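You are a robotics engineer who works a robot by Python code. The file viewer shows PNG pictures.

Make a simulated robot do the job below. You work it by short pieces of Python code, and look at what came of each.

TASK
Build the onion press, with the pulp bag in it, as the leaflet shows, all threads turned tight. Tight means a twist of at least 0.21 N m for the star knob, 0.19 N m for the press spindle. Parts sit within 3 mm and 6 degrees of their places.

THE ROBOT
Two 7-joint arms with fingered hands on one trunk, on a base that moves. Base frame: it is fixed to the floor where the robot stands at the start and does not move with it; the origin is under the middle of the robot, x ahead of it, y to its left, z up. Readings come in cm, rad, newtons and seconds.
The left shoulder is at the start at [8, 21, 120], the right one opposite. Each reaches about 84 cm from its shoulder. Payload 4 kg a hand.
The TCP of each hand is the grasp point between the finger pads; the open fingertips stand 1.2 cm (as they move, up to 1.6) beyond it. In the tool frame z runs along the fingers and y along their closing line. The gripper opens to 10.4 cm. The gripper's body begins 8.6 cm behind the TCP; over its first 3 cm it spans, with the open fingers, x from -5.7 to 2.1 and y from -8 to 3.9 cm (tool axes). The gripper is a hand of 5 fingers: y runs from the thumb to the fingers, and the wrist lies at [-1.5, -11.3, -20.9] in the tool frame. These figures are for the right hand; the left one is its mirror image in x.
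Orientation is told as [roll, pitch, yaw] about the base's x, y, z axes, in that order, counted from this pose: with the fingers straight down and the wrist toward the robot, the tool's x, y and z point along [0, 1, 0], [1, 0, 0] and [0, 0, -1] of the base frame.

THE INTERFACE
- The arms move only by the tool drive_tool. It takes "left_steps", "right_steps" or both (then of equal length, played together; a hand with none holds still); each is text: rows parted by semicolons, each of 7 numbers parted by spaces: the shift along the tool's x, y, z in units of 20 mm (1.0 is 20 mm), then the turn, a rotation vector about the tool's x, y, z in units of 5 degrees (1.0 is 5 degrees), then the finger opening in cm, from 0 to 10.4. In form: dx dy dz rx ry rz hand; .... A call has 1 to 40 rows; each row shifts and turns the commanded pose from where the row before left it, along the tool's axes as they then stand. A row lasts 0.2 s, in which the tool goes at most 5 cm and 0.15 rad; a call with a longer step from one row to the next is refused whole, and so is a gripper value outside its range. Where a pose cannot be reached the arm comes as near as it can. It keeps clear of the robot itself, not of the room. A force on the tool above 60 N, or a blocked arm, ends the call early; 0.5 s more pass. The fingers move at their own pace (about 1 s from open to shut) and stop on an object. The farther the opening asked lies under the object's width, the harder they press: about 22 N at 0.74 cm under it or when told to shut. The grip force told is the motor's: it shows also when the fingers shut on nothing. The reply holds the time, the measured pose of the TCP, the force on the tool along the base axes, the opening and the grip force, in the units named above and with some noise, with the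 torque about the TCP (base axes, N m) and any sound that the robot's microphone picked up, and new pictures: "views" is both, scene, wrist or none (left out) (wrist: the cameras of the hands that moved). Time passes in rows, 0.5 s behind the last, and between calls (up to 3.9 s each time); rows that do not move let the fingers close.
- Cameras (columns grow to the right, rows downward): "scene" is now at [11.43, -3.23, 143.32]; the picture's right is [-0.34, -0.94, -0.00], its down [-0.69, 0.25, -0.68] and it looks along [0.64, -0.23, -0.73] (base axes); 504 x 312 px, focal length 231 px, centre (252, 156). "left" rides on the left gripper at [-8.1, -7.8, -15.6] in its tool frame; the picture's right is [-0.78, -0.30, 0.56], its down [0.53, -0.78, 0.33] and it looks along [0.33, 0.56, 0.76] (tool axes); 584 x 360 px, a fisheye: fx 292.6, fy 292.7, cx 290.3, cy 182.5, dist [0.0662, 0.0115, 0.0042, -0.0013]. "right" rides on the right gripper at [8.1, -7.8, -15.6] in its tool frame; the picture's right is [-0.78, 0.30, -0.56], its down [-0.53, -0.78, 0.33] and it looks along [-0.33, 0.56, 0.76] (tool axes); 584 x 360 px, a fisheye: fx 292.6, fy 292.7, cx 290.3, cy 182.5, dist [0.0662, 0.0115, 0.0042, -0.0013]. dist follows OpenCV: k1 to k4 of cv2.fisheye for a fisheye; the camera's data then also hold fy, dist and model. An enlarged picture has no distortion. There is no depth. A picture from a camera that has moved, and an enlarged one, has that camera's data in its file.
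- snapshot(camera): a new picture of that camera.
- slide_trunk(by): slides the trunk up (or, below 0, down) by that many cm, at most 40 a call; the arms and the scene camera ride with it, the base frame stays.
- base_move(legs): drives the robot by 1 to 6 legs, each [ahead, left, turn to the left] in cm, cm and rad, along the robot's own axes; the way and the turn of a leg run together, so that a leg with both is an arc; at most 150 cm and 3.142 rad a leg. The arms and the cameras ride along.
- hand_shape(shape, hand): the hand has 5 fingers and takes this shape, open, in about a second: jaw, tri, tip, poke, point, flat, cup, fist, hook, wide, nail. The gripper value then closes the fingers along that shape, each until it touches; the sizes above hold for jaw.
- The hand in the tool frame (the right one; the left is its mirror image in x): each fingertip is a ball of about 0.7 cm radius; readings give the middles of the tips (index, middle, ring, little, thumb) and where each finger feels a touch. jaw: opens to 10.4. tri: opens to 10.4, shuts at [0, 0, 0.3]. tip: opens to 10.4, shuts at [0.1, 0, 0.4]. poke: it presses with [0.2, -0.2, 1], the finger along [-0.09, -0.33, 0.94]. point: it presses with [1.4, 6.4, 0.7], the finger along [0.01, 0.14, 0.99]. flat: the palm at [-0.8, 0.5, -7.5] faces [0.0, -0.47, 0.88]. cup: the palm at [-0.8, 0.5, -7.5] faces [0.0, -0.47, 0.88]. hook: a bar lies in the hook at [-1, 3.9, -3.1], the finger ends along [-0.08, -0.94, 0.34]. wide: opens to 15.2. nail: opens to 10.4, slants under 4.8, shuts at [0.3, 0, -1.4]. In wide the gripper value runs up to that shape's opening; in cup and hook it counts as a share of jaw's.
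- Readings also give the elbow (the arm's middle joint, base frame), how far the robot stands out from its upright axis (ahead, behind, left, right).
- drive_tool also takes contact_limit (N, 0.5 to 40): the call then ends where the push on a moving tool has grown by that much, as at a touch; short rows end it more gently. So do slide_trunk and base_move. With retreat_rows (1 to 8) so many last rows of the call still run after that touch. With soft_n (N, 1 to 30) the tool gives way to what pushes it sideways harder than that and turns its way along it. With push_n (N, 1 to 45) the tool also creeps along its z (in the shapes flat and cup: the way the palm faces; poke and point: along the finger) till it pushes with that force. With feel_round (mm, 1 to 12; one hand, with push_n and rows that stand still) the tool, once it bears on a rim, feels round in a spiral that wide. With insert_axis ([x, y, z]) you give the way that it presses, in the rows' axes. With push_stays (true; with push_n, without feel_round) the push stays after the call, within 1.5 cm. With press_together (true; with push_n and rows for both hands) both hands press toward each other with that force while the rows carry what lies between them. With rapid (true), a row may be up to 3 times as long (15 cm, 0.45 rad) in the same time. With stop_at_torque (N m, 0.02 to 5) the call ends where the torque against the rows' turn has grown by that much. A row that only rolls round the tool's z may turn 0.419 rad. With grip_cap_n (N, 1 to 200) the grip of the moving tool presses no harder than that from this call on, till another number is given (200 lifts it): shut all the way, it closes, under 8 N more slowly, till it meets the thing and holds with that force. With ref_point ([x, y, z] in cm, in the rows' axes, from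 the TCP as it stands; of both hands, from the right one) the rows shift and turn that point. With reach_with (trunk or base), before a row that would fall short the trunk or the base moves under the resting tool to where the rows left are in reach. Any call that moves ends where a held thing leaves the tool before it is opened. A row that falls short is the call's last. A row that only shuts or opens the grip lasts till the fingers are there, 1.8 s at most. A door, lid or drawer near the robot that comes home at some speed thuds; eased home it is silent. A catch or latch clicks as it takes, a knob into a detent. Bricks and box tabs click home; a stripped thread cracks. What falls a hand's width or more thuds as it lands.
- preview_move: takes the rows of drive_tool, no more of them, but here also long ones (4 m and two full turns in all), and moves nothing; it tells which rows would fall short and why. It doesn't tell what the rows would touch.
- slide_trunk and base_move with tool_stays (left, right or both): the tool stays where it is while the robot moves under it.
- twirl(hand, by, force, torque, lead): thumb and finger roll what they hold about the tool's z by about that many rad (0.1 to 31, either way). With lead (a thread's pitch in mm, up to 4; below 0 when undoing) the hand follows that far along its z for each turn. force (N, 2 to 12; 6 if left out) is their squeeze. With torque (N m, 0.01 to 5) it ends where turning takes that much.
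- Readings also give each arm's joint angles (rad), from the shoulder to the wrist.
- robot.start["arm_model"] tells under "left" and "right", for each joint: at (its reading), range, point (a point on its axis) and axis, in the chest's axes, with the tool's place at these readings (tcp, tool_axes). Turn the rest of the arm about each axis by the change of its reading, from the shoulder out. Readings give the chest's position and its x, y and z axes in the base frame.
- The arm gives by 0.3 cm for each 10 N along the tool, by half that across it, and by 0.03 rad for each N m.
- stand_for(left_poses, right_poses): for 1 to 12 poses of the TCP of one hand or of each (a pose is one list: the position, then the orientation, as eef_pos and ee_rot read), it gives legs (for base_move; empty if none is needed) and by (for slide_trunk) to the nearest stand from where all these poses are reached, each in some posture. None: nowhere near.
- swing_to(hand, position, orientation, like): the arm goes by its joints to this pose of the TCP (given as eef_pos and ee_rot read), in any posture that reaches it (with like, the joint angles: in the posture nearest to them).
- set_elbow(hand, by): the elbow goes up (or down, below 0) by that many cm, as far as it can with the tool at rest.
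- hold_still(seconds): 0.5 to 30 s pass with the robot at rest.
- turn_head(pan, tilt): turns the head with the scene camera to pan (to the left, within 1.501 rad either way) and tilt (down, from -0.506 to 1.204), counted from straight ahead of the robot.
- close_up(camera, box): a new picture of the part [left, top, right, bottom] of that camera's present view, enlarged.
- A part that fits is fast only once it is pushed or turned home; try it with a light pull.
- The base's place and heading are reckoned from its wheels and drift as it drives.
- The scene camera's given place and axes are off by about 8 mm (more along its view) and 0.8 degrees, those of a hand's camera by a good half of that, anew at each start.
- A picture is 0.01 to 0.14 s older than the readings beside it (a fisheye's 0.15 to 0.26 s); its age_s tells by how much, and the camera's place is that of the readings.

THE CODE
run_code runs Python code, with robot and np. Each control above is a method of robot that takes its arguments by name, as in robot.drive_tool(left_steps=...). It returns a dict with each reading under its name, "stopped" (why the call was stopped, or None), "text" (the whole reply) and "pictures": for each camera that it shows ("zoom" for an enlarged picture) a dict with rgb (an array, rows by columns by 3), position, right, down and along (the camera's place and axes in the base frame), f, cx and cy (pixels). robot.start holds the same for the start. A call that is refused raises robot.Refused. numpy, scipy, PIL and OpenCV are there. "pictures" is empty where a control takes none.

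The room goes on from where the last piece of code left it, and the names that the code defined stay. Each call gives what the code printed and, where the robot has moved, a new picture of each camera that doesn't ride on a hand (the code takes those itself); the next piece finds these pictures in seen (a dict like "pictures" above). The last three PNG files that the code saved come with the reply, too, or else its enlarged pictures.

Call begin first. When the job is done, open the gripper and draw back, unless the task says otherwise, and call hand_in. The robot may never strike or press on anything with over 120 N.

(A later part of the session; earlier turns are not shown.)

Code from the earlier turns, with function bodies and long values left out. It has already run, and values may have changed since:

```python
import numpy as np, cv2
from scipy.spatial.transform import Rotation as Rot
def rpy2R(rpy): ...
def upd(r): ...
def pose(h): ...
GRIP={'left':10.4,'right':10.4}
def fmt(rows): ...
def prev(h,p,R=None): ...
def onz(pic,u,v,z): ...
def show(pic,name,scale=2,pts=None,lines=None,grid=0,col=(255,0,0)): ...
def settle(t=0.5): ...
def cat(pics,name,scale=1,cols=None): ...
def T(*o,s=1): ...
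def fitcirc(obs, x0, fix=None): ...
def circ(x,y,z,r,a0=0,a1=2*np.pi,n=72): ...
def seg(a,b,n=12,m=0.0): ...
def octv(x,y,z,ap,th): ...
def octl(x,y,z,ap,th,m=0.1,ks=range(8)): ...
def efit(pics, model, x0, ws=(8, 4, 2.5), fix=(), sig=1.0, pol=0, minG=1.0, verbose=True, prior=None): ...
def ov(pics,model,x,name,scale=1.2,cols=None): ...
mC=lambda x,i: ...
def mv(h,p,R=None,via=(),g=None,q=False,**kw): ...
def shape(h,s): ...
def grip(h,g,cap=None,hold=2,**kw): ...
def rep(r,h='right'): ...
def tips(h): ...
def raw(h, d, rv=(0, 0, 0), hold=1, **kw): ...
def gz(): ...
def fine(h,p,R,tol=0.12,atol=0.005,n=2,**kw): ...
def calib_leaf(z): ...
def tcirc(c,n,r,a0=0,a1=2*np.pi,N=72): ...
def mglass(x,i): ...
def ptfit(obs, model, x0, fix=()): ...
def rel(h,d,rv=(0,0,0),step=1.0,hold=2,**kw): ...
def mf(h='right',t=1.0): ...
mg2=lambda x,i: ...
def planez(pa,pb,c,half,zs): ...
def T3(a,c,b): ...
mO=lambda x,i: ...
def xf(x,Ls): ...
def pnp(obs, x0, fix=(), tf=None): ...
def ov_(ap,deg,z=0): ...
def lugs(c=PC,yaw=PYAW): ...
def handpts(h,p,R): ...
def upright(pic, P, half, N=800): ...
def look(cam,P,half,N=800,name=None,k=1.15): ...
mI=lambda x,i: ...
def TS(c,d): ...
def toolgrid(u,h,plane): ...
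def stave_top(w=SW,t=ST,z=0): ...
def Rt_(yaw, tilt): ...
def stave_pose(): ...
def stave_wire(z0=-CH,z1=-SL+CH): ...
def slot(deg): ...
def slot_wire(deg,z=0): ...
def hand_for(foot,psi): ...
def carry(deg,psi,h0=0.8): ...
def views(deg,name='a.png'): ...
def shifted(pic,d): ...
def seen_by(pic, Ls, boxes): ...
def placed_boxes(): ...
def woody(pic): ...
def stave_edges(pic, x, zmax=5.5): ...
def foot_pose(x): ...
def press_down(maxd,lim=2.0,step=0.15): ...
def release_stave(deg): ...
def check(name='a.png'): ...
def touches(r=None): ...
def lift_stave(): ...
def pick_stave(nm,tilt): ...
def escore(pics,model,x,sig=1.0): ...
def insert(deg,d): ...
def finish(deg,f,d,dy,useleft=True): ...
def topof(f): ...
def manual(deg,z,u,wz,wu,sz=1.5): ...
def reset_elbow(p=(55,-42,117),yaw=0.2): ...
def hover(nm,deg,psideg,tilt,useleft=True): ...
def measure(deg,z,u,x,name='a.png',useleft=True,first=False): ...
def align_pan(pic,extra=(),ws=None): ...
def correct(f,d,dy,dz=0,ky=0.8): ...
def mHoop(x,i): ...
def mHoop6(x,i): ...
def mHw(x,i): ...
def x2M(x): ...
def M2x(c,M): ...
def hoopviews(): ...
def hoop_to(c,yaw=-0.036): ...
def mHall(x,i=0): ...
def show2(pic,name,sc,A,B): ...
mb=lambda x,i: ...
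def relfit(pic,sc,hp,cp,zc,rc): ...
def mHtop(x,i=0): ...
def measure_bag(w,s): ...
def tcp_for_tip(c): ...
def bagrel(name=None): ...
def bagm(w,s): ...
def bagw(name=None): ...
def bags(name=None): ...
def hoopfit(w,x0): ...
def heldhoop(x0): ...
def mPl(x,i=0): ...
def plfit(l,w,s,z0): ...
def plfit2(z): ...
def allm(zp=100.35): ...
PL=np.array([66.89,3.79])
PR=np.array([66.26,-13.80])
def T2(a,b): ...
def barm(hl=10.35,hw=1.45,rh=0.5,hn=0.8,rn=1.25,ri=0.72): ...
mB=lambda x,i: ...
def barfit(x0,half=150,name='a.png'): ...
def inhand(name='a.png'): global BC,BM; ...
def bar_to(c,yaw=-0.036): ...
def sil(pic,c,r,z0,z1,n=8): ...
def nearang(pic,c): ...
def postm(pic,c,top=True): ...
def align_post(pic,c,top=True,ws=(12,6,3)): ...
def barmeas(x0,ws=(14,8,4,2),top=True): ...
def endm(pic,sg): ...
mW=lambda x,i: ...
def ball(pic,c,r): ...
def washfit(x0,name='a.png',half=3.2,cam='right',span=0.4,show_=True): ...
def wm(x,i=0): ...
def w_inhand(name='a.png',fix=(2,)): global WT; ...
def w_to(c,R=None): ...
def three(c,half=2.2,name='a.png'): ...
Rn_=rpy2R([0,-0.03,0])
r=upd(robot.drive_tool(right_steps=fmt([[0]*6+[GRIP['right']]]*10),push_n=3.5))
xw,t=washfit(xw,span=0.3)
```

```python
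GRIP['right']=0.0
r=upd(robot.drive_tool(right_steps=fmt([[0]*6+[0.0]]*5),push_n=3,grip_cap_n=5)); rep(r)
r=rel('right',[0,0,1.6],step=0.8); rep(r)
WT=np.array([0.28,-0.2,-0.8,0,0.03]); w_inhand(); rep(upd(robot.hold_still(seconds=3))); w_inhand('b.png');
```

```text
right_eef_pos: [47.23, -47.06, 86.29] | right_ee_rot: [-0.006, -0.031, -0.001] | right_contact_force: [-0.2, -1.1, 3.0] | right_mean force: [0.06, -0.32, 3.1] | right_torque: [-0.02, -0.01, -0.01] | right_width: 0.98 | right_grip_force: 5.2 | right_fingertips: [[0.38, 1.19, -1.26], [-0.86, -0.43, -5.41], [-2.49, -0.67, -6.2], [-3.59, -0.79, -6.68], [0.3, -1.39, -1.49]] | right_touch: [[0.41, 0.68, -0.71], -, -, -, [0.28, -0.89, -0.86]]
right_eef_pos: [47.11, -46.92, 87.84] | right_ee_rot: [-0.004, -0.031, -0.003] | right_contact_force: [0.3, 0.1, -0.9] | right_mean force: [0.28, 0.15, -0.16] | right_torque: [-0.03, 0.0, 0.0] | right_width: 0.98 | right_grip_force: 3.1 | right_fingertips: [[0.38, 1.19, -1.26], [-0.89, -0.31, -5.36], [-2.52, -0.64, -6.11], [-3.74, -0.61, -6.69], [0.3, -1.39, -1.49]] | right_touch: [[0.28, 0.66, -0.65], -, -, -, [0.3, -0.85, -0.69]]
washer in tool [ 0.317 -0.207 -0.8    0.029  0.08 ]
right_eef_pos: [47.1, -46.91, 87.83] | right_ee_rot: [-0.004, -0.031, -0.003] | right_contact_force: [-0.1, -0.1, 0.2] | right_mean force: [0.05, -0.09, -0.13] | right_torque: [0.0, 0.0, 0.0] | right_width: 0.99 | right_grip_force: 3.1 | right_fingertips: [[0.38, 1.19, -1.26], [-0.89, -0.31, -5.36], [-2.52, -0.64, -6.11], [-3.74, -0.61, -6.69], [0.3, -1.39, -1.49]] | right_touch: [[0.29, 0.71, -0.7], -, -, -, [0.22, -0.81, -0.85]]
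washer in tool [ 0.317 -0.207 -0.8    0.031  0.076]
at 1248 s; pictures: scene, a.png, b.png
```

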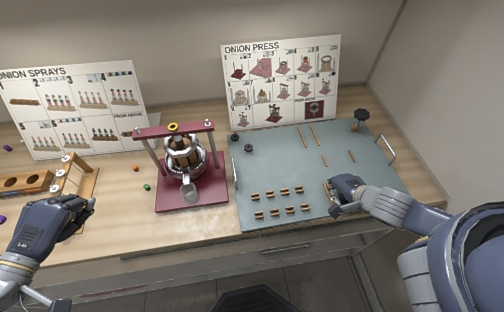

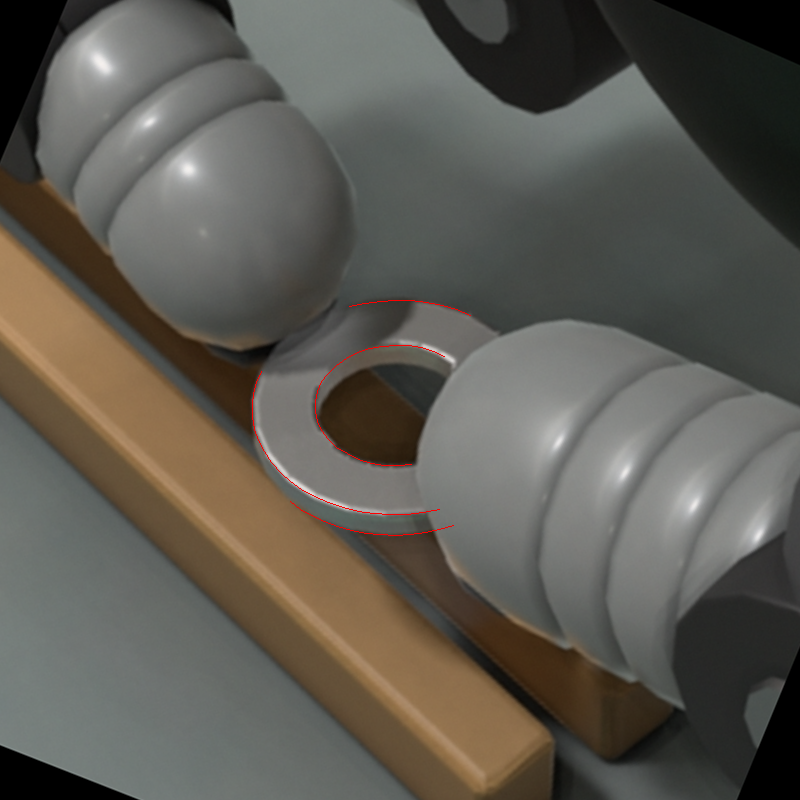

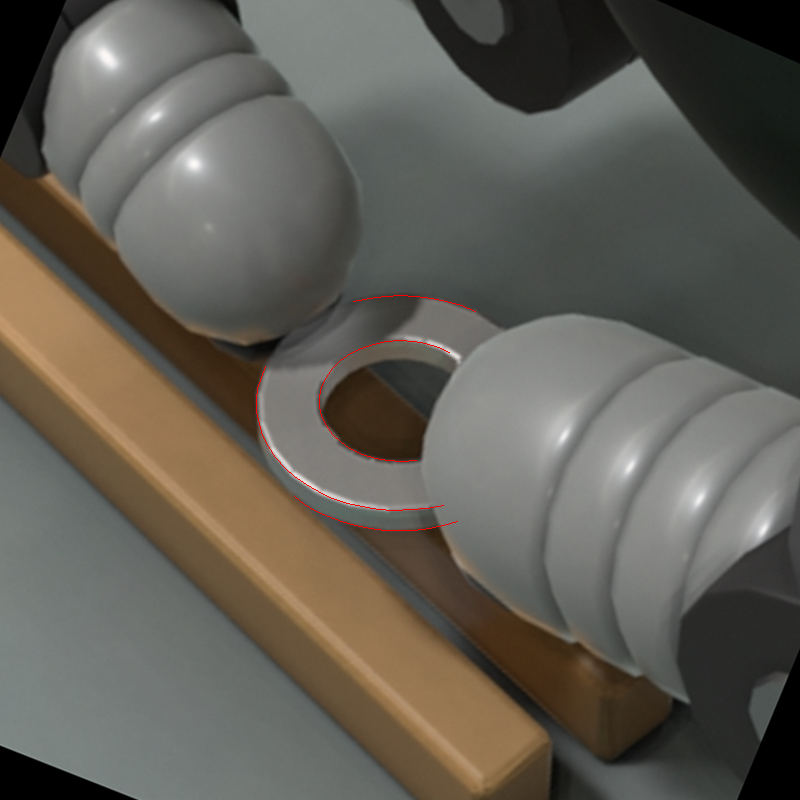

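```python
mv('right',[52,-45,97],0.1,via=[([48,-47,91],Rn_)],step=1.5,astep=0.06)
mv('right',[60,-25,112],0.6,via=[([57,-36,105],0.35)],step=1.5,astep=0.06)
Rw=rpy2R([0,-0.045,0.9]); WT[:3]=[0.28,-0.18,-0.6]
prev('right',w_to([PL[0],PL[1],110]),Rw)
mv('right',w_to([PL[0],PL[1],113]),Rw,via=[([62,-10,113],0.8)],step=1.5,astep=0.06)
mv('right',w_to([PL[0],PL[1],109.85]),Rw,step=0.8,contact_limit=3); rep(settle())
l,w,s=three(np.r_[PL,109.3])
```

```text
right at [52.01, -45.17, 96.95] [-0.004, -0.003, 0.1] err [ 0.01 -0.17 -0.05] elbow [20.29, -66.01, 130.1] q [1.499, 1.55, -2.089, 2.086, 0.714, -0.644, 0.925] w 0.99 gf 3.4
right at [60.09, -25.01, 112.07] [0.002, 0.002, 0.599] err [ 0.09 -0.01  0.07] elbow [37.61, -59.46, 134.8] q [0.852, 1.742, -1.569, 1.892, 1.414, -0.946, 0.55] w 0.99 gf 3.4
every row is in reach
right fingertips at the last pose, as now bent (base frame): [[67.5, 4.9, 110.5], [67.5, 2.8, 114.5], [68.5, 1.5, 115.2], [69.4, 0.8, 115.8], [66.0, 2.8, 110.6]]
right at [67.25, 3.67, 112.44] [-0.001, -0.043, 0.897] err [ 0.012 -0.108  0.031] elbow [49.51, -34.77, 132.43] q [-0.098, 1.663, -1.597, 1.038, 1.471, -0.93, 0.3] w 0.99 gf 3.6
right at [67.23, 3.71, 109.29] [0.002, -0.049, 0.898] err [-0.008 -0.068  0.031] elbow [49.84, -35.16, 130.64] q [-0.089, 1.602, -1.621, 1.056, 1.417, -0.871, 0.323] w 0.99 gf 3.0
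right_eef_pos: [67.22, 3.75, 109.27] | right_ee_rot: [0.003, -0.047, 0.898] | right_contact_force: [0.3, 0.2, 0.1] | right_mean force: [-0.11, 0.18, 0.2] | right_torque: [-0.02, 0.0, 0.03] | right_width: 0.99 | right_grip_force: 2.9 | right_fingertips: [[0.38, 1.19, -1.26], [-0.89, -0.31, -5.36], [-2.52, -0.64, -6.11], [-3.74, -0.61, -6.69], [0.3, -1.39, -1.49]] | right_touch: [[0.29, 0.66, -0.69], -, -, -, [0.23, -0.93, -0.79]]
at 1266 s; pictures: scene, a.png
```

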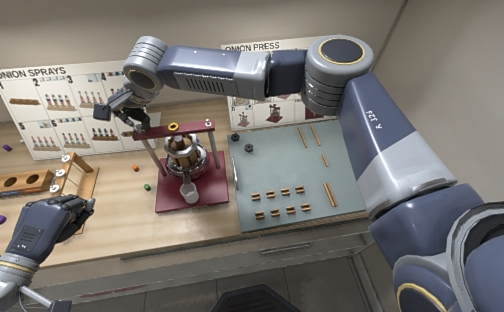

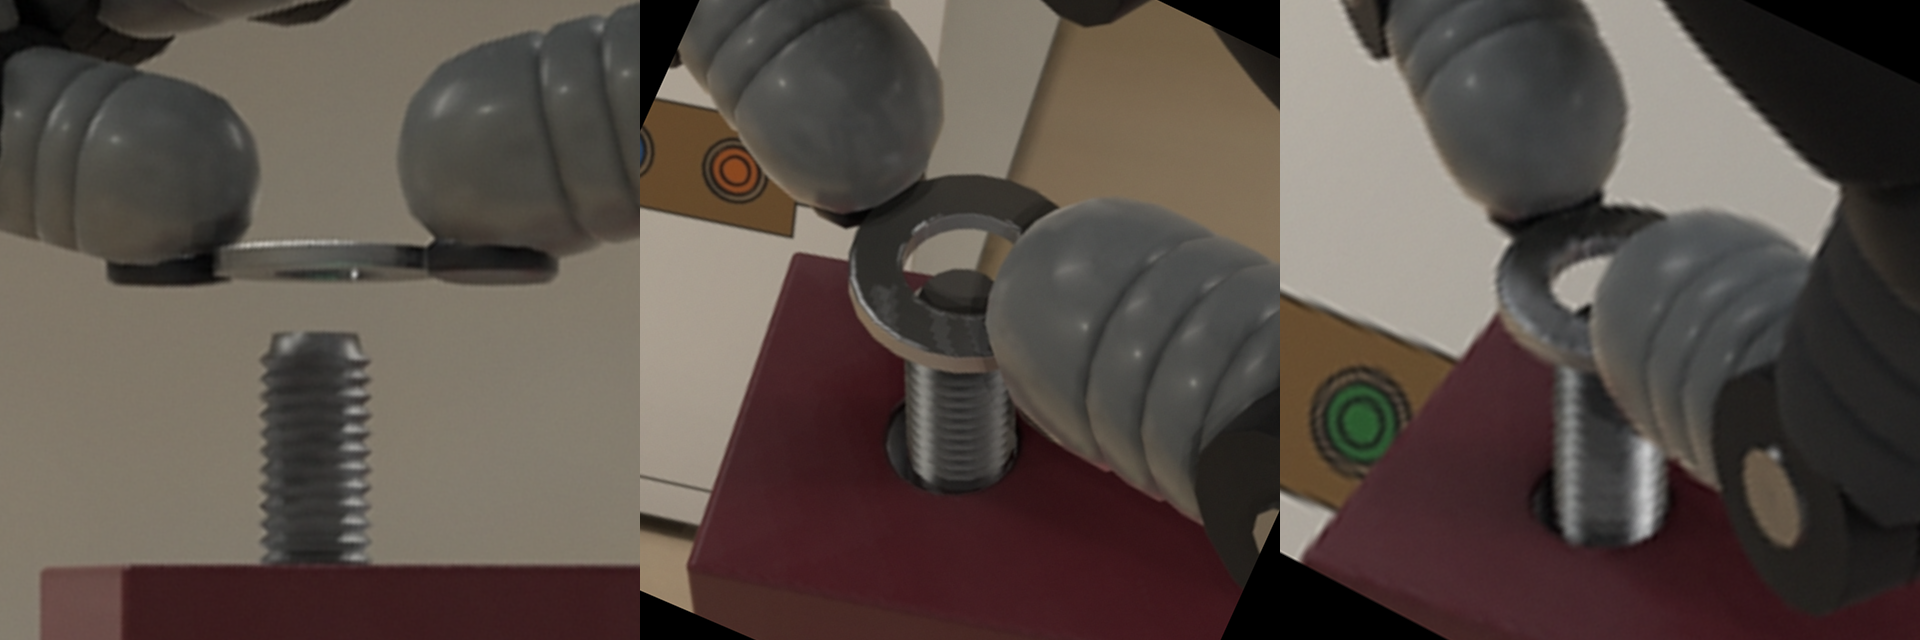

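```python
raw('right',[0.08,0.05,-0.27],hold=3)
l,w,s=three(np.r_[PL,109.2])
```

```text
at 1267 s; pictures: scene, a.png
```

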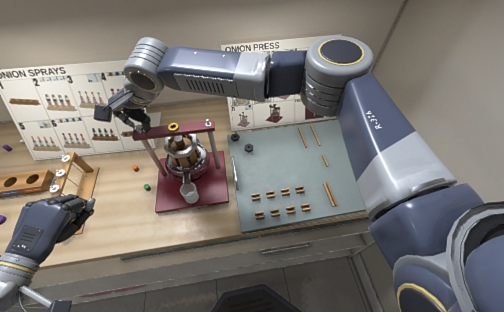

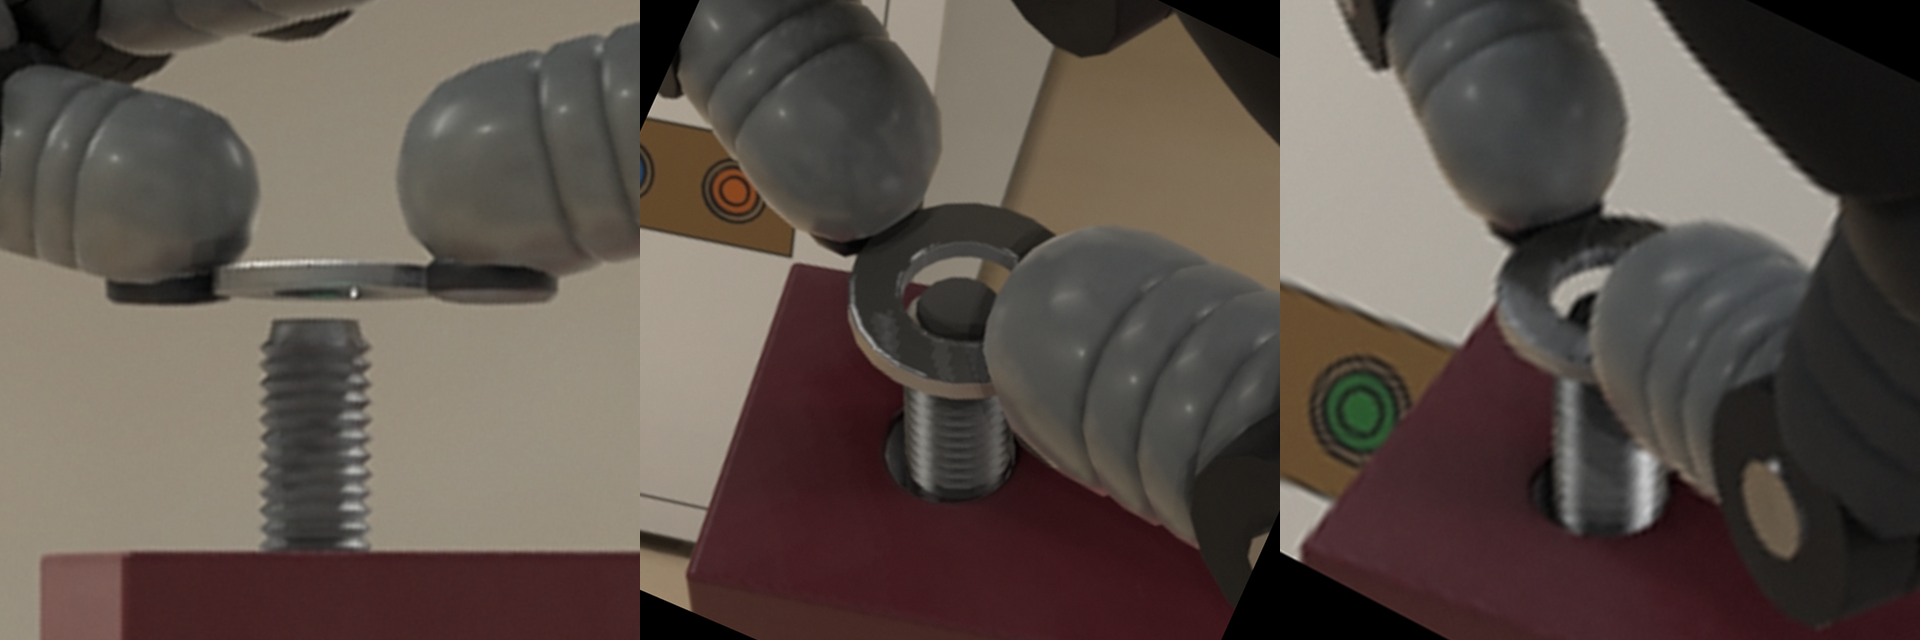

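```python
raw('right',[0.09,0.055,-0.06],hold=3)
l,w,s=three(np.r_[PL,109.2])
```

```text
at 1268 s; pictures: scene, a.png
```

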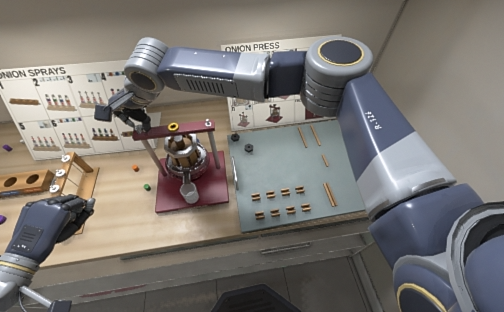

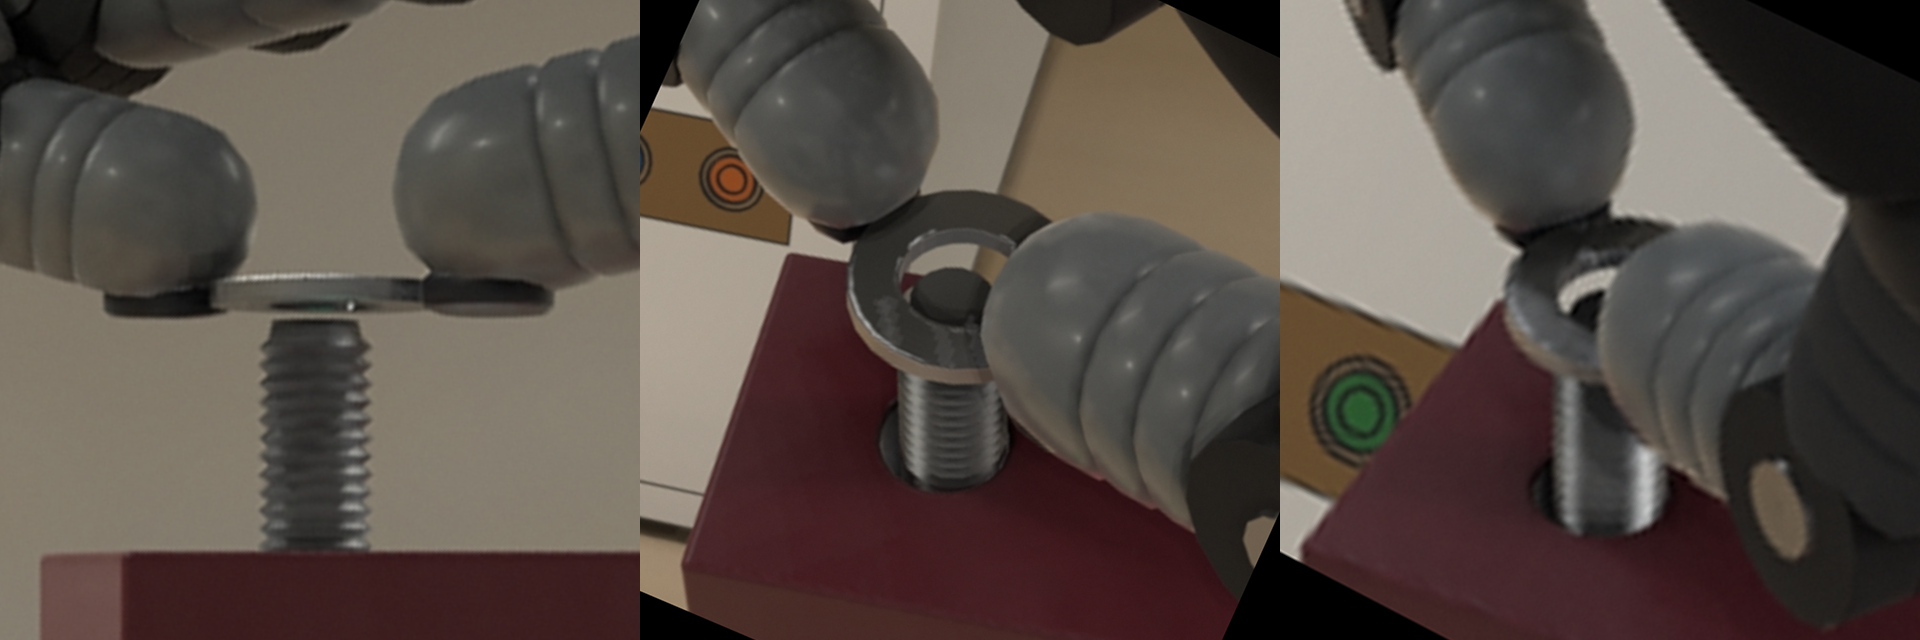

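```python
raw('right',[0.0,0.06,-0.08],hold=2)
r=rel('right',[0,0,-0.45],step=0.08,contact_limit=2.5); rep(r)
three(np.r_[PL,108.8]);
```

```text
right_eef_pos: [67.37, 4.02, 108.34] | right_ee_rot: [0.002, -0.047, 0.898] | right_contact_force: [-1.3, -1.0, 0.2] | right_mean force: [-1.37, -1.2, -0.74] | right_torque: [0.0, -0.01, 0.0] | right_width: 0.94 | right_grip_force: 3.2 | right_fingertips: [[0.43, 1.15, -1.27], [-0.89, -0.31, -5.36], [-2.52, -0.64, -6.11], [-3.74, -0.61, -6.69], [0.3, -1.39, -1.49]] | right_touch: [[0.28, 0.66, -0.66], -, -, -, [0.41, -0.92, -0.8]]
at 1270 s; pictures: scene, a.png
```

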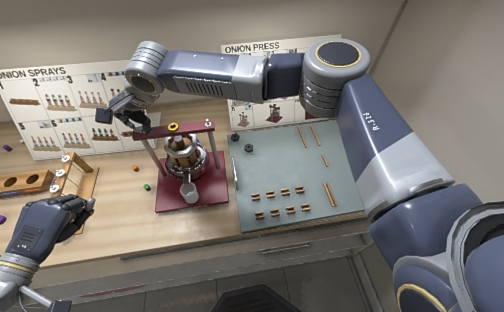

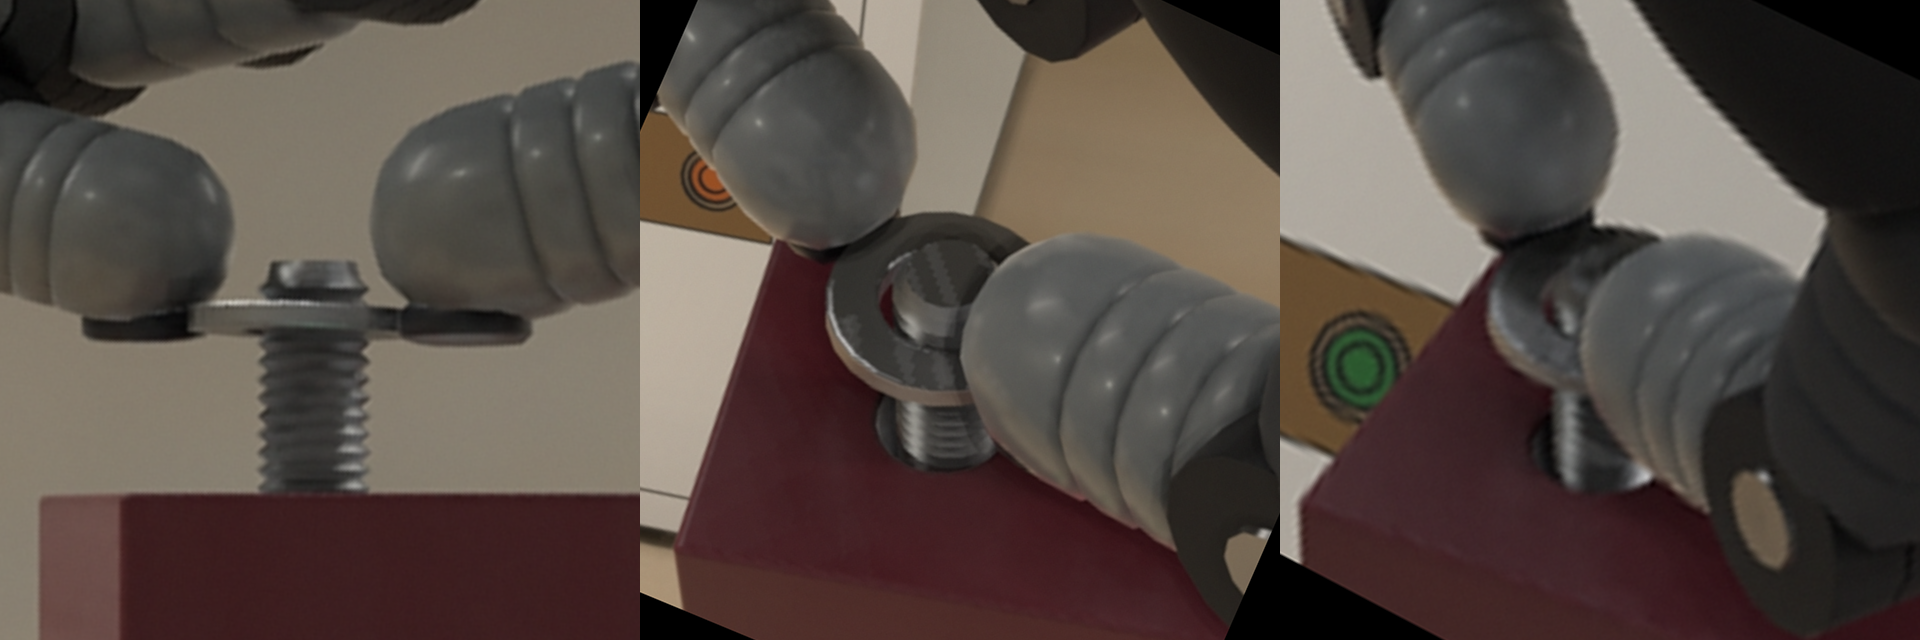

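```python
r=raw('right',[-0.07,-0.09,0],hold=3); print(r['right_mean force'])
r=rel('right',[0,0,-0.7],step=0.1,contact_limit=2.5); rep(r)
grip('right',2.4,hold=4)
r=rel('right',[0,0,2.5],step=0.5,contact_limit=3); print(r['stopped'])
three(np.r_[PL,108.2]);
```

```text
[0.43, -0.02, 0.25]
right_eef_pos: [67.29, 3.8, 107.78] | right_ee_rot: [0.003, -0.047, 0.898] | right_contact_force: [0.0, -0.2, 0.1] | right_mean force: [0.08, -0.05, -0.23] | right_torque: [0.01, -0.01, 0.02] | right_width: 0.94 | right_grip_force: 3.3 | right_fingertips: [[0.43, 1.15, -1.27], [-0.89, -0.31, -5.36], [-2.52, -0.64, -6.11], [-3.74, -0.61, -6.69], [0.3, -1.39, -1.49]] | right_touch: [[0.3, 0.71, -0.71], -, -, -, [0.38, -0.99, -0.79]]
right_eef_pos: [67.29, 3.8, 107.78] | right_ee_rot: [0.003, -0.047, 0.898] | right_contact_force: [-0.2, 0.5, 0.8] | right_mean force: [0.06, 0.14, -0.06] | right_torque: [0.03, -0.02, -0.01] | right_width: 2.3 | right_grip_force: 0.0 | right_fingertips: [[0.28, 1.89, -1.3], [-0.94, -0.35, -4.82], [-2.49, -0.75, -5.59], [-3.65, -0.75, -6.19], [0.27, -1.99, -1.45]]
None
at 1277 s; pictures: scene, a.png
```

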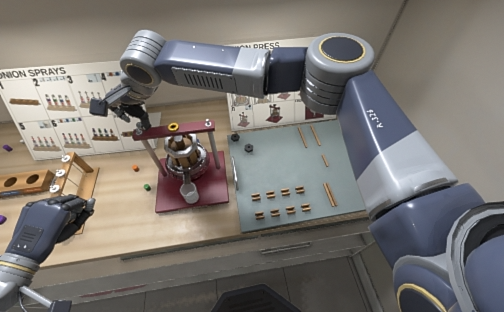

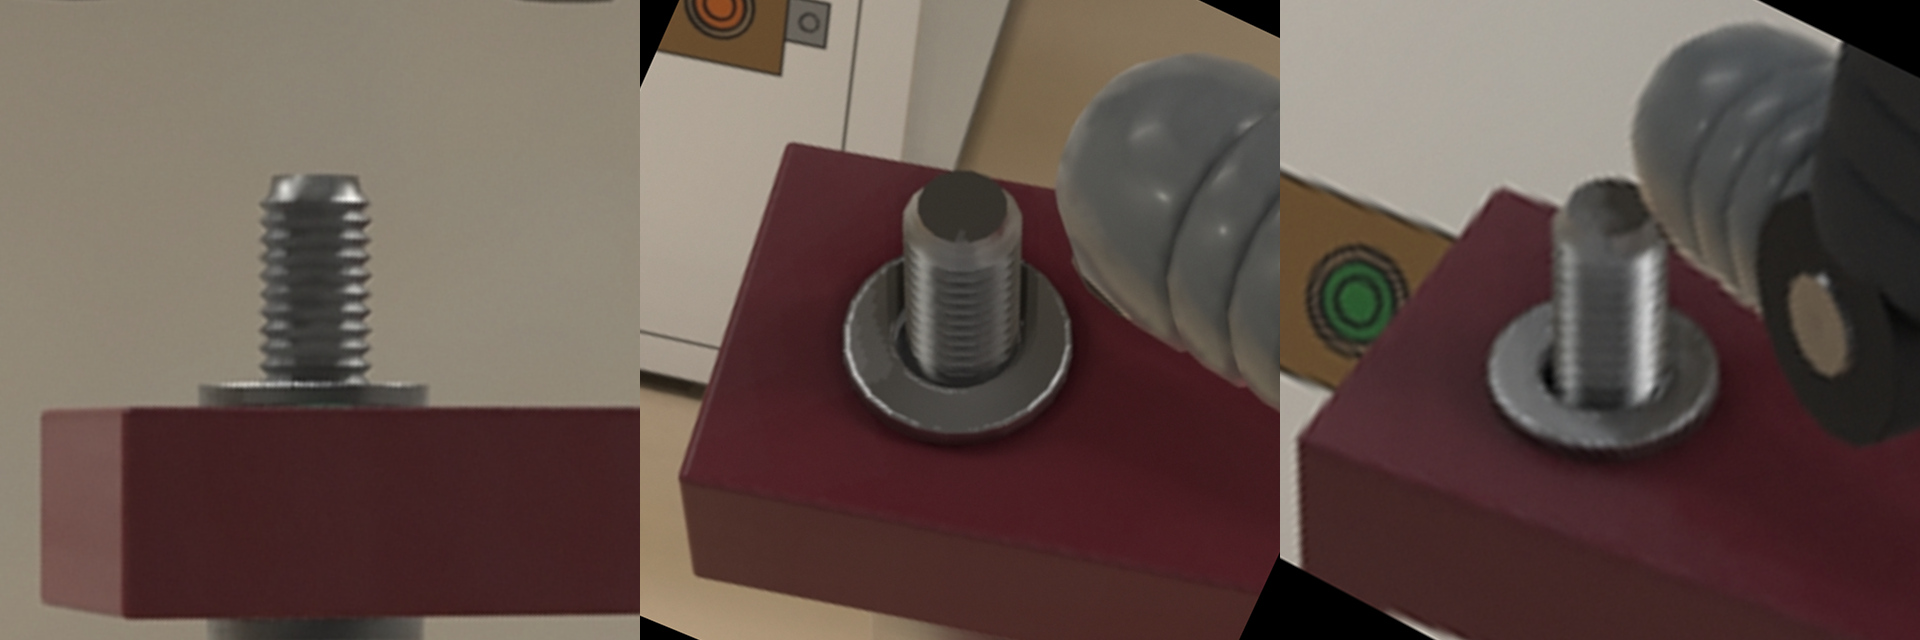

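```python
mv('right',[62,-10,114],0.7,via=[([66,3,114],0.9)],step=2.5)
mv('right',[66,-32,110],0.3,step=2.5)
shape('right','tri'); grip('right',5.5,hold=3)
mv('right',[76,-30,97],0.0,step=2.5); settle()
K1=np.array([77.47,-21.37,88.1]); K2=np.array([71.74,-25.33,88.1])
k1w=look('right',K1-[0,0,0.6],2.8); k2w=look('right',K2-[0,0,0.6],2.8); k2l=look('left',K2-[0,0,0.8],2.8); k1s=look('scene',K1-[0,0,0.6],2.8); k2s=look('scene',K2-[0,0,0.6],2.8); k1l=look('left',K1-[0,0,0.8],2.8)
cat([k2w,k2s,k2l,k1w,k1s,k1l],'a.png',0.8,cols=3)
```

```text
right at [62.01, -9.93, 113.86] [0.003, 0.0, 0.697] err [ 0.01  0.07 -0.14] elbow [46.84, -47.66, 136.15] q [0.342, 1.784, -1.593, 1.607, 1.393, -1.009, 0.682] w 2.3 gf 0.0
right at [65.9, -32.04, 110.13] [-0.003, -0.002, 0.298] err [-0.1  -0.04  0.13] elbow [36.75, -60.07, 134.63] q [0.888, 1.728, -1.665, 1.744, 1.304, -0.92, 0.7] w 2.3 gf 0.1
right_eef_pos: [65.9, -32.04, 110.13] | right_ee_rot: [-0.003, -0.002, 0.298] | right_contact_force: [-0.1, -1.3, -0.1] | right_mean force: [0.04, -0.01, 0.04] | right_torque: [-0.01, -0.02, -0.01] | right_width: 5.5 | right_grip_force: 0.2 | right_fingertips: [[0.9, 3.36, 0.37], [-0.92, 3.48, 0.38], [-2.45, -0.71, -5.51], [-3.65, -0.75, -6.19], [-0.05, -3.55, 0.31]]
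right at [75.89, -30.03, 96.94] [-0.002, 0.002, -0.005] err [-0.11 -0.03 -0.06] elbow [44.53, -52.5, 127.09] q [0.524, 1.468, -1.859, 1.26, 0.974, -0.853, 1.054] w 5.53 gf 0.0
at 1291 s; pictures: scene, a.png
```

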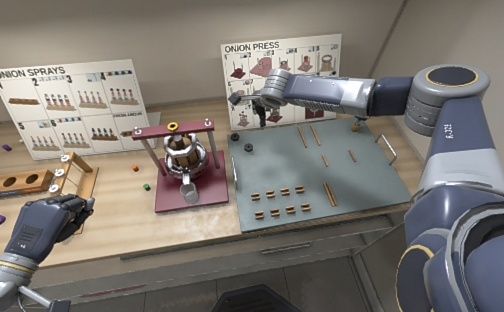

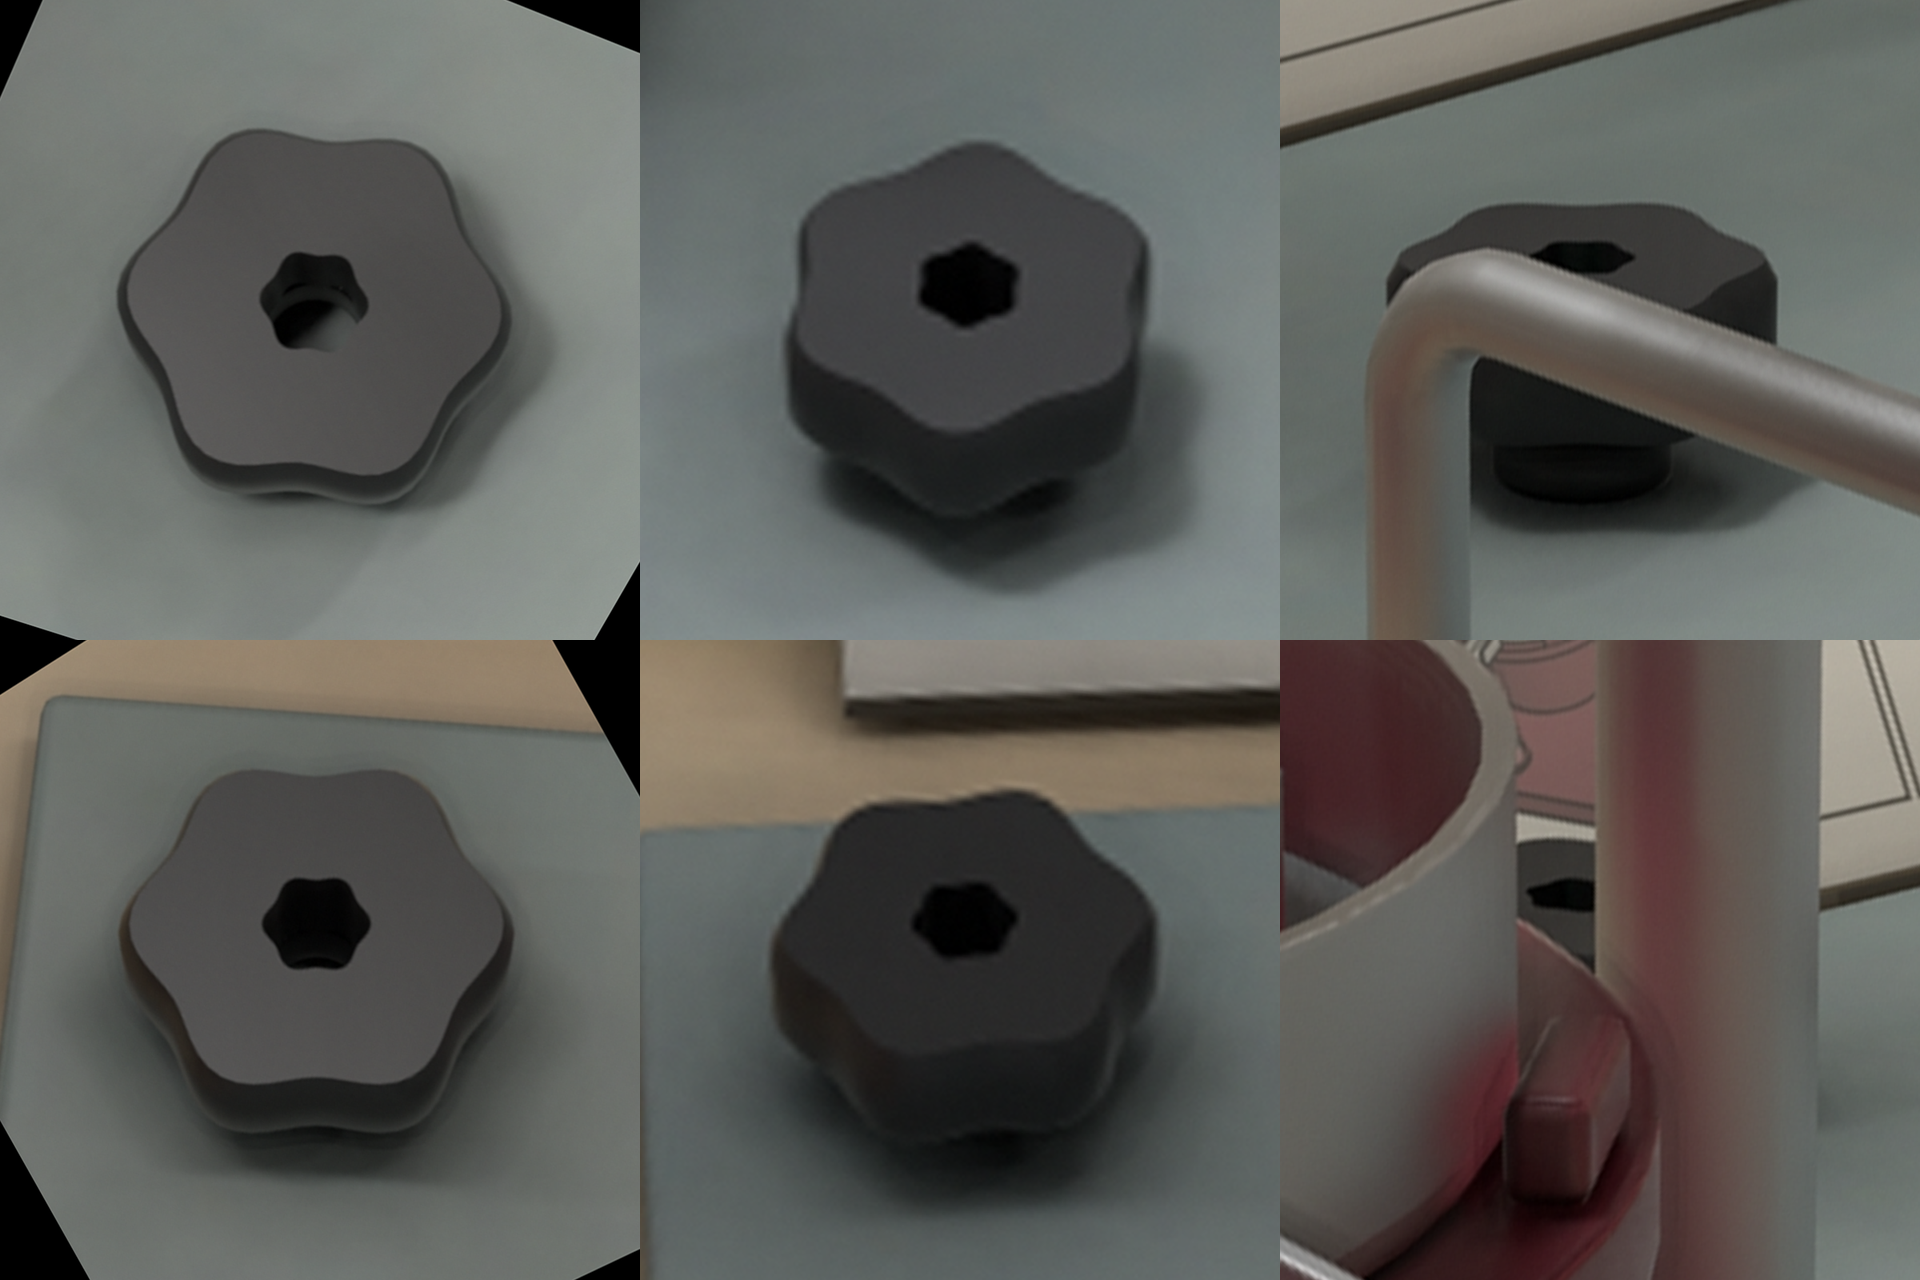

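```python
def star(x,y,z,r0,a,ph,n=6,a0=0,a1=2*np.pi,N=96):
    t=np.linspace(a0,a1,N+1); r=r0+a*np.cos(n*(t-ph)); return np.c_[x+r*np.cos(t),y+r*np.sin(t),np.full(N+1,z)]
mK=lambda x,i:[star(x[0],x[1],x[2],x[3],x[4],x[5]),star(x[0],x[1],x[2],x[3]*0.29,x[4]*0.29,x[5],N=36)]
def kinit(pic,c,lobe,s=0.8,z=88.15):
    C=onz(pic,c[0]/s,c[1]/s,z); Lb=onz(pic,lobe[0]/s,lobe[1]/s,z); d=Lb-C; return [C[0],C[1],z,1.5,0.1,np.arctan2(d[1],d[0])%(np.pi/3)]
xk2=efit([k2w],mK,kinit(k2w,(314,301),(502,312)),ws=(12,6,3),fix=(2,)); xk1=efit([k1w],mK,kinit(k1w,(316,283),(504,283)),ws=(12,6,3),fix=(2,))
print(T((k2w,314/.8,301/.8),(k2s,329/.8,284/.8)),T((k1w,316/.8,283/.8),(k1s,325/.8,280/.8)))
cat([show(k2w,None,1,lines=mK(xk2,0)),show(k1w,None,1,lines=mK(xk1,0))],'a.png')
```

```text
fit [ 71.801 -25.31   88.15    1.512   0.107   0.795] n 119 med px 0.92 inl 0.55
fit [ 77.545 -21.335  88.15    1.499   0.105   0.58 ] n 120 med px 0.24 inl 0.92
[ 71.846 -25.388  87.852   0.039] [ 77.679 -21.375  87.807   0.054]
at 1291 s; pictures: a.png
```

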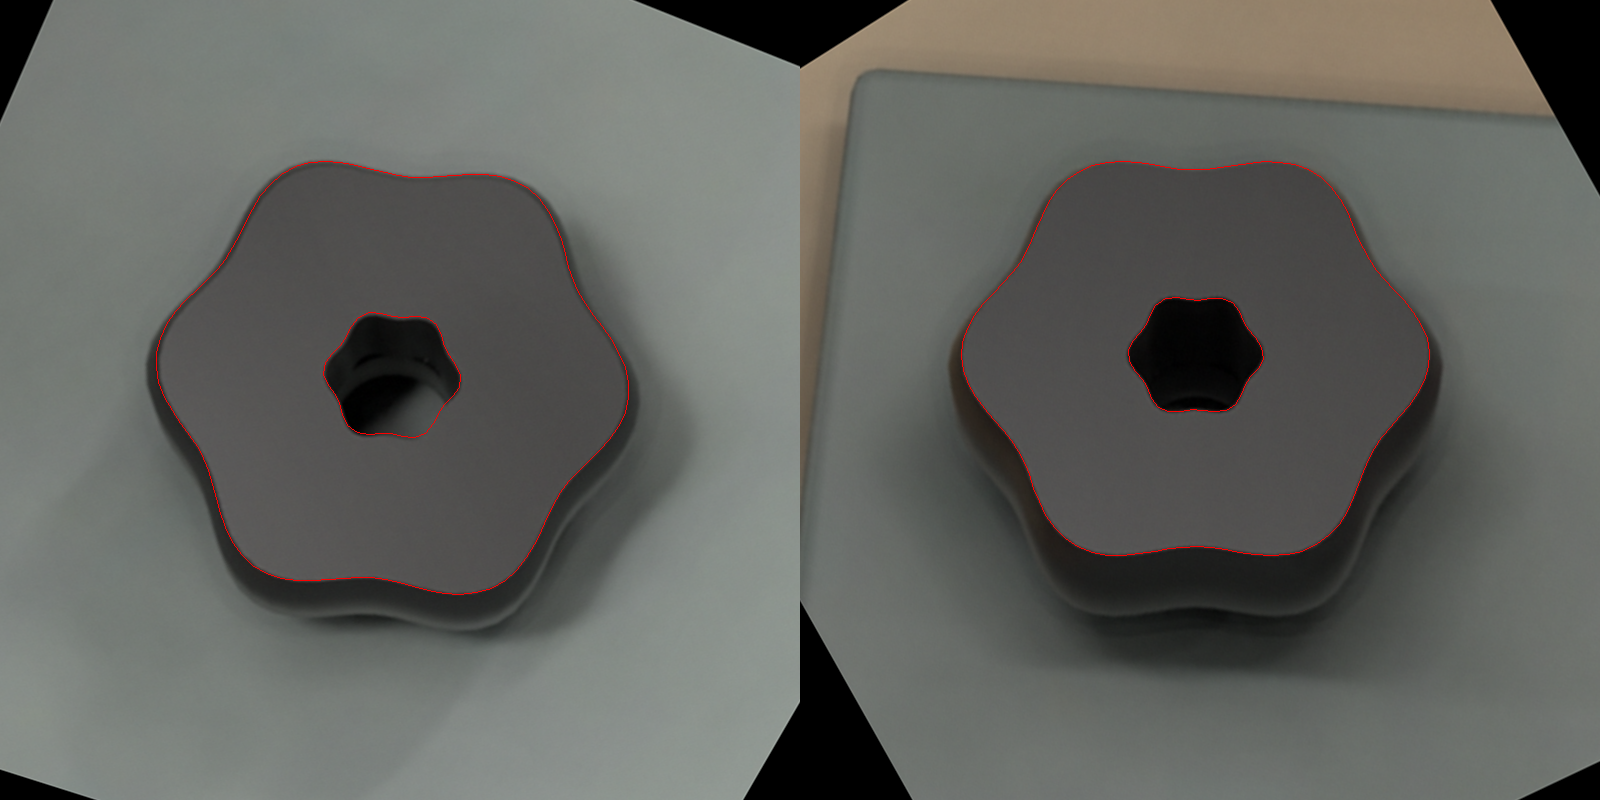

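```python
prev('right',[71.8,-25.3,88],rpy2R([0,0,0.795]))
mv('right',[71.8,-25.3,91.5],0.795,via=[([73,-28,96],0.795)],g=5.2,step=1.5,contact_limit=4); settle()
u=look('right',[71.8,-25.3,87.8],2.8)
xk=efit([u],mK,[71.8,-25.3,88.2,1.5,0.105,0.795],ws=(20,12,6,3),fix=(2,3,4)); xk=efit([u],mK,xk,ws=(6,3),fix=(3,4))
show(u,'a.png',1,lines=mK(xk,0))
```

```text
every row is in reach
right fingertips at the last pose, as now bent (base frame): [[73.5, -22.1, 87.6], [74.8, -23.3, 87.6], [73.0, -27.4, 93.5], [73.7, -28.3, 94.2], [69.3, -27.7, 87.7]]
right at [71.91, -25.28, 91.47] [0.003, 0.001, 0.799] err [ 0.11  0.02 -0.03] elbow [43.0, -53.31, 122.08] q [0.571, 1.286, -1.81, 1.148, 1.566, -0.609, -0.265] w 5.11 gf 0.1
fit [ 71.688 -25.315  88.2     1.5     0.105   0.782] n 131 med px 0.70 inl 0.61
fit [ 71.78  -25.313  88.047   1.5     0.105   0.799] n 129 med px 0.20 inl 1.00
at 1298 s; pictures: scene, a.png
```

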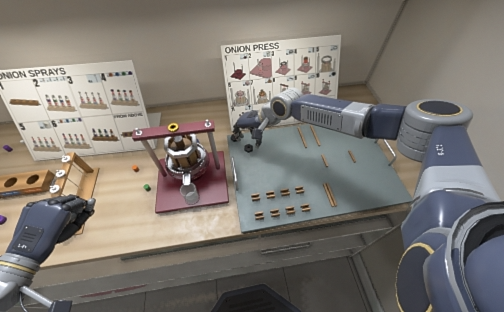

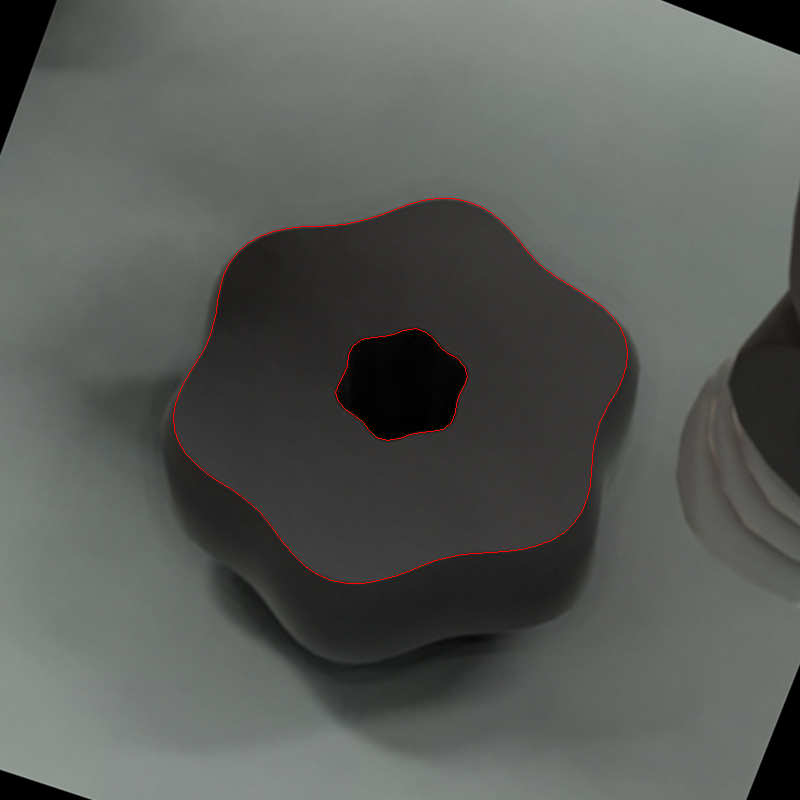

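```python
Rk=rpy2R([0,0,0.797])
mv('right',np.array([71.76,-25.31,87.87])-Rk[:,1]*0.18,Rk,step=0.7,contact_limit=3)
grip('right',3.7,cap=3,hold=3)
grip('right',2.6,cap=3,hold=4)
grip('right',2.0,cap=7,hold=4)
r=rel('right',[0,0,2.5],step=0.5); rep(r); print(mf())
def kmodel(x,i=0,ph=0): return xf(x,[star(0,0,0,1.5,0.105,0,a0=-1.2,a1=2.6,N=60),star(0,0,0,0.435,0.03,0,N=36)])
def k_inhand(name='a.png'):
    global KC,KM
    u=look('right',pose('right')[0],2.8); p,R=pose('right')
    x0=M2x(p+R@KC,R@KM); Rz=Rot.from_rotvec([0,0,x0[5]]).as_matrix()
    x=efit([u],kmodel,x0,ws=(16,10,5,3),fix=(2,3,4),verbose=False); x=efit([u],kmodel,x,ws=(5,3))
    KC=R.T@(x[:3]-p); KM=R.T@x2M(x); print('KC',KC,'rv',Rot.from_matrix(rpy2R([0,0,0])@KM).as_rotvec()); show(u,name,1,lines=kmodel(x)); return x
KC=np.array([0,0.15,-0.25]); KM=rpy2R([0,0,0]).T
k_inhand(); look('left',pose('right')[0],3.5,name='b.png');
```

```text
right at [71.55, -25.42, 87.86] [-0.007, 0.005, 0.802] err [-0.084  0.019 -0.01 ] elbow [43.01, -52.78, 120.02] q [0.55, 1.232, -1.845, 1.091, 1.566, -0.552, -0.304] w 5.11 gf 0.0
right_eef_pos: [71.56, -25.45, 87.89] | right_ee_rot: [-0.007, 0.005, 0.802] | right_contact_force: [-0.2, -0.4, 0.1] | right_mean force: [-0.03, -0.19, 0.06] | right_torque: [-0.02, 0.01, 0.03] | right_width: 3.71 | right_grip_force: 0.0 | right_fingertips: [[0.89, 2.52, 0.38], [-0.91, 2.61, 0.44], [-2.45, -0.71, -5.51], [-3.64, -0.84, -6.21], [-0.02, -2.66, 0.37]]
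right_eef_pos: [71.55, -25.45, 87.89] | right_ee_rot: [-0.007, 0.005, 0.802] | right_contact_force: [-0.8, 0.2, 0.2] | right_mean force: [-0.14, 0.12, 0.07] | right_torque: [0.0, 0.0, -0.01] | right_width: 2.67 | right_grip_force: 1.3 | right_fingertips: [[0.87, 2.02, 0.44], [-0.9, 1.99, 0.45], [-2.51, -0.71, -6.02], [-3.75, -0.66, -6.51], [0.01, -2.06, 0.22]] | right_touch: [[0.59, 1.59, 0.39], [-0.64, 1.53, 0.38], -, -, [-0.03, -1.41, 0.34]]
right_eef_pos: [71.55, -25.44, 87.9] | right_ee_rot: [-0.007, 0.005, 0.802] | right_contact_force: [0.2, 0.6, 0.6] | right_mean force: [-0.05, 0.35, 0.19] | right_torque: [0.03, -0.01, 0.0] | right_width: 2.3 | right_grip_force: 6.9 | right_fingertips: [[0.79, 1.86, 0.37], [-0.92, 1.9, 0.41], [-2.42, -0.52, -6.47], [-3.67, -0.51, -6.98], [0.0, -1.99, 0.27]] | right_touch: [[0.6, 1.47, 0.44], [-0.63, 1.53, 0.43], -, -, [-0.02, -1.53, 0.3]]
right_eef_pos: [71.67, -25.52, 90.45] | right_ee_rot: [-0.007, 0.005, 0.802] | right_contact_force: [-0.2, -0.6, -0.5] | right_mean force: [-0.34, 0.0, -0.59] | right_torque: [0.01, -0.02, 0.0] | right_width: 2.24 | right_grip_force: 6.6 | right_fingertips: [[0.79, 1.86, 0.37], [-0.92, 1.9, 0.41], [-2.42, -0.52, -6.47], [-3.67, -0.51, -6.98], [0.0, -1.99, 0.27]] | right_touch: [[0.65, 1.47, 0.44], [-0.77, 1.42, 0.4], -, -, [-0.01, -1.56, 0.26]]
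[-0.11 -0.12 -0.15]
fit [ 71.678 -25.385  90.684  -0.032   0.001   0.757] n 41 med px 0.94 inl 0.59
KC [ 0.072  0.101 -0.275] rv [-0.015  0.018 -0.045]
at 1308 s; pictures: scene, a.png, b.png
```

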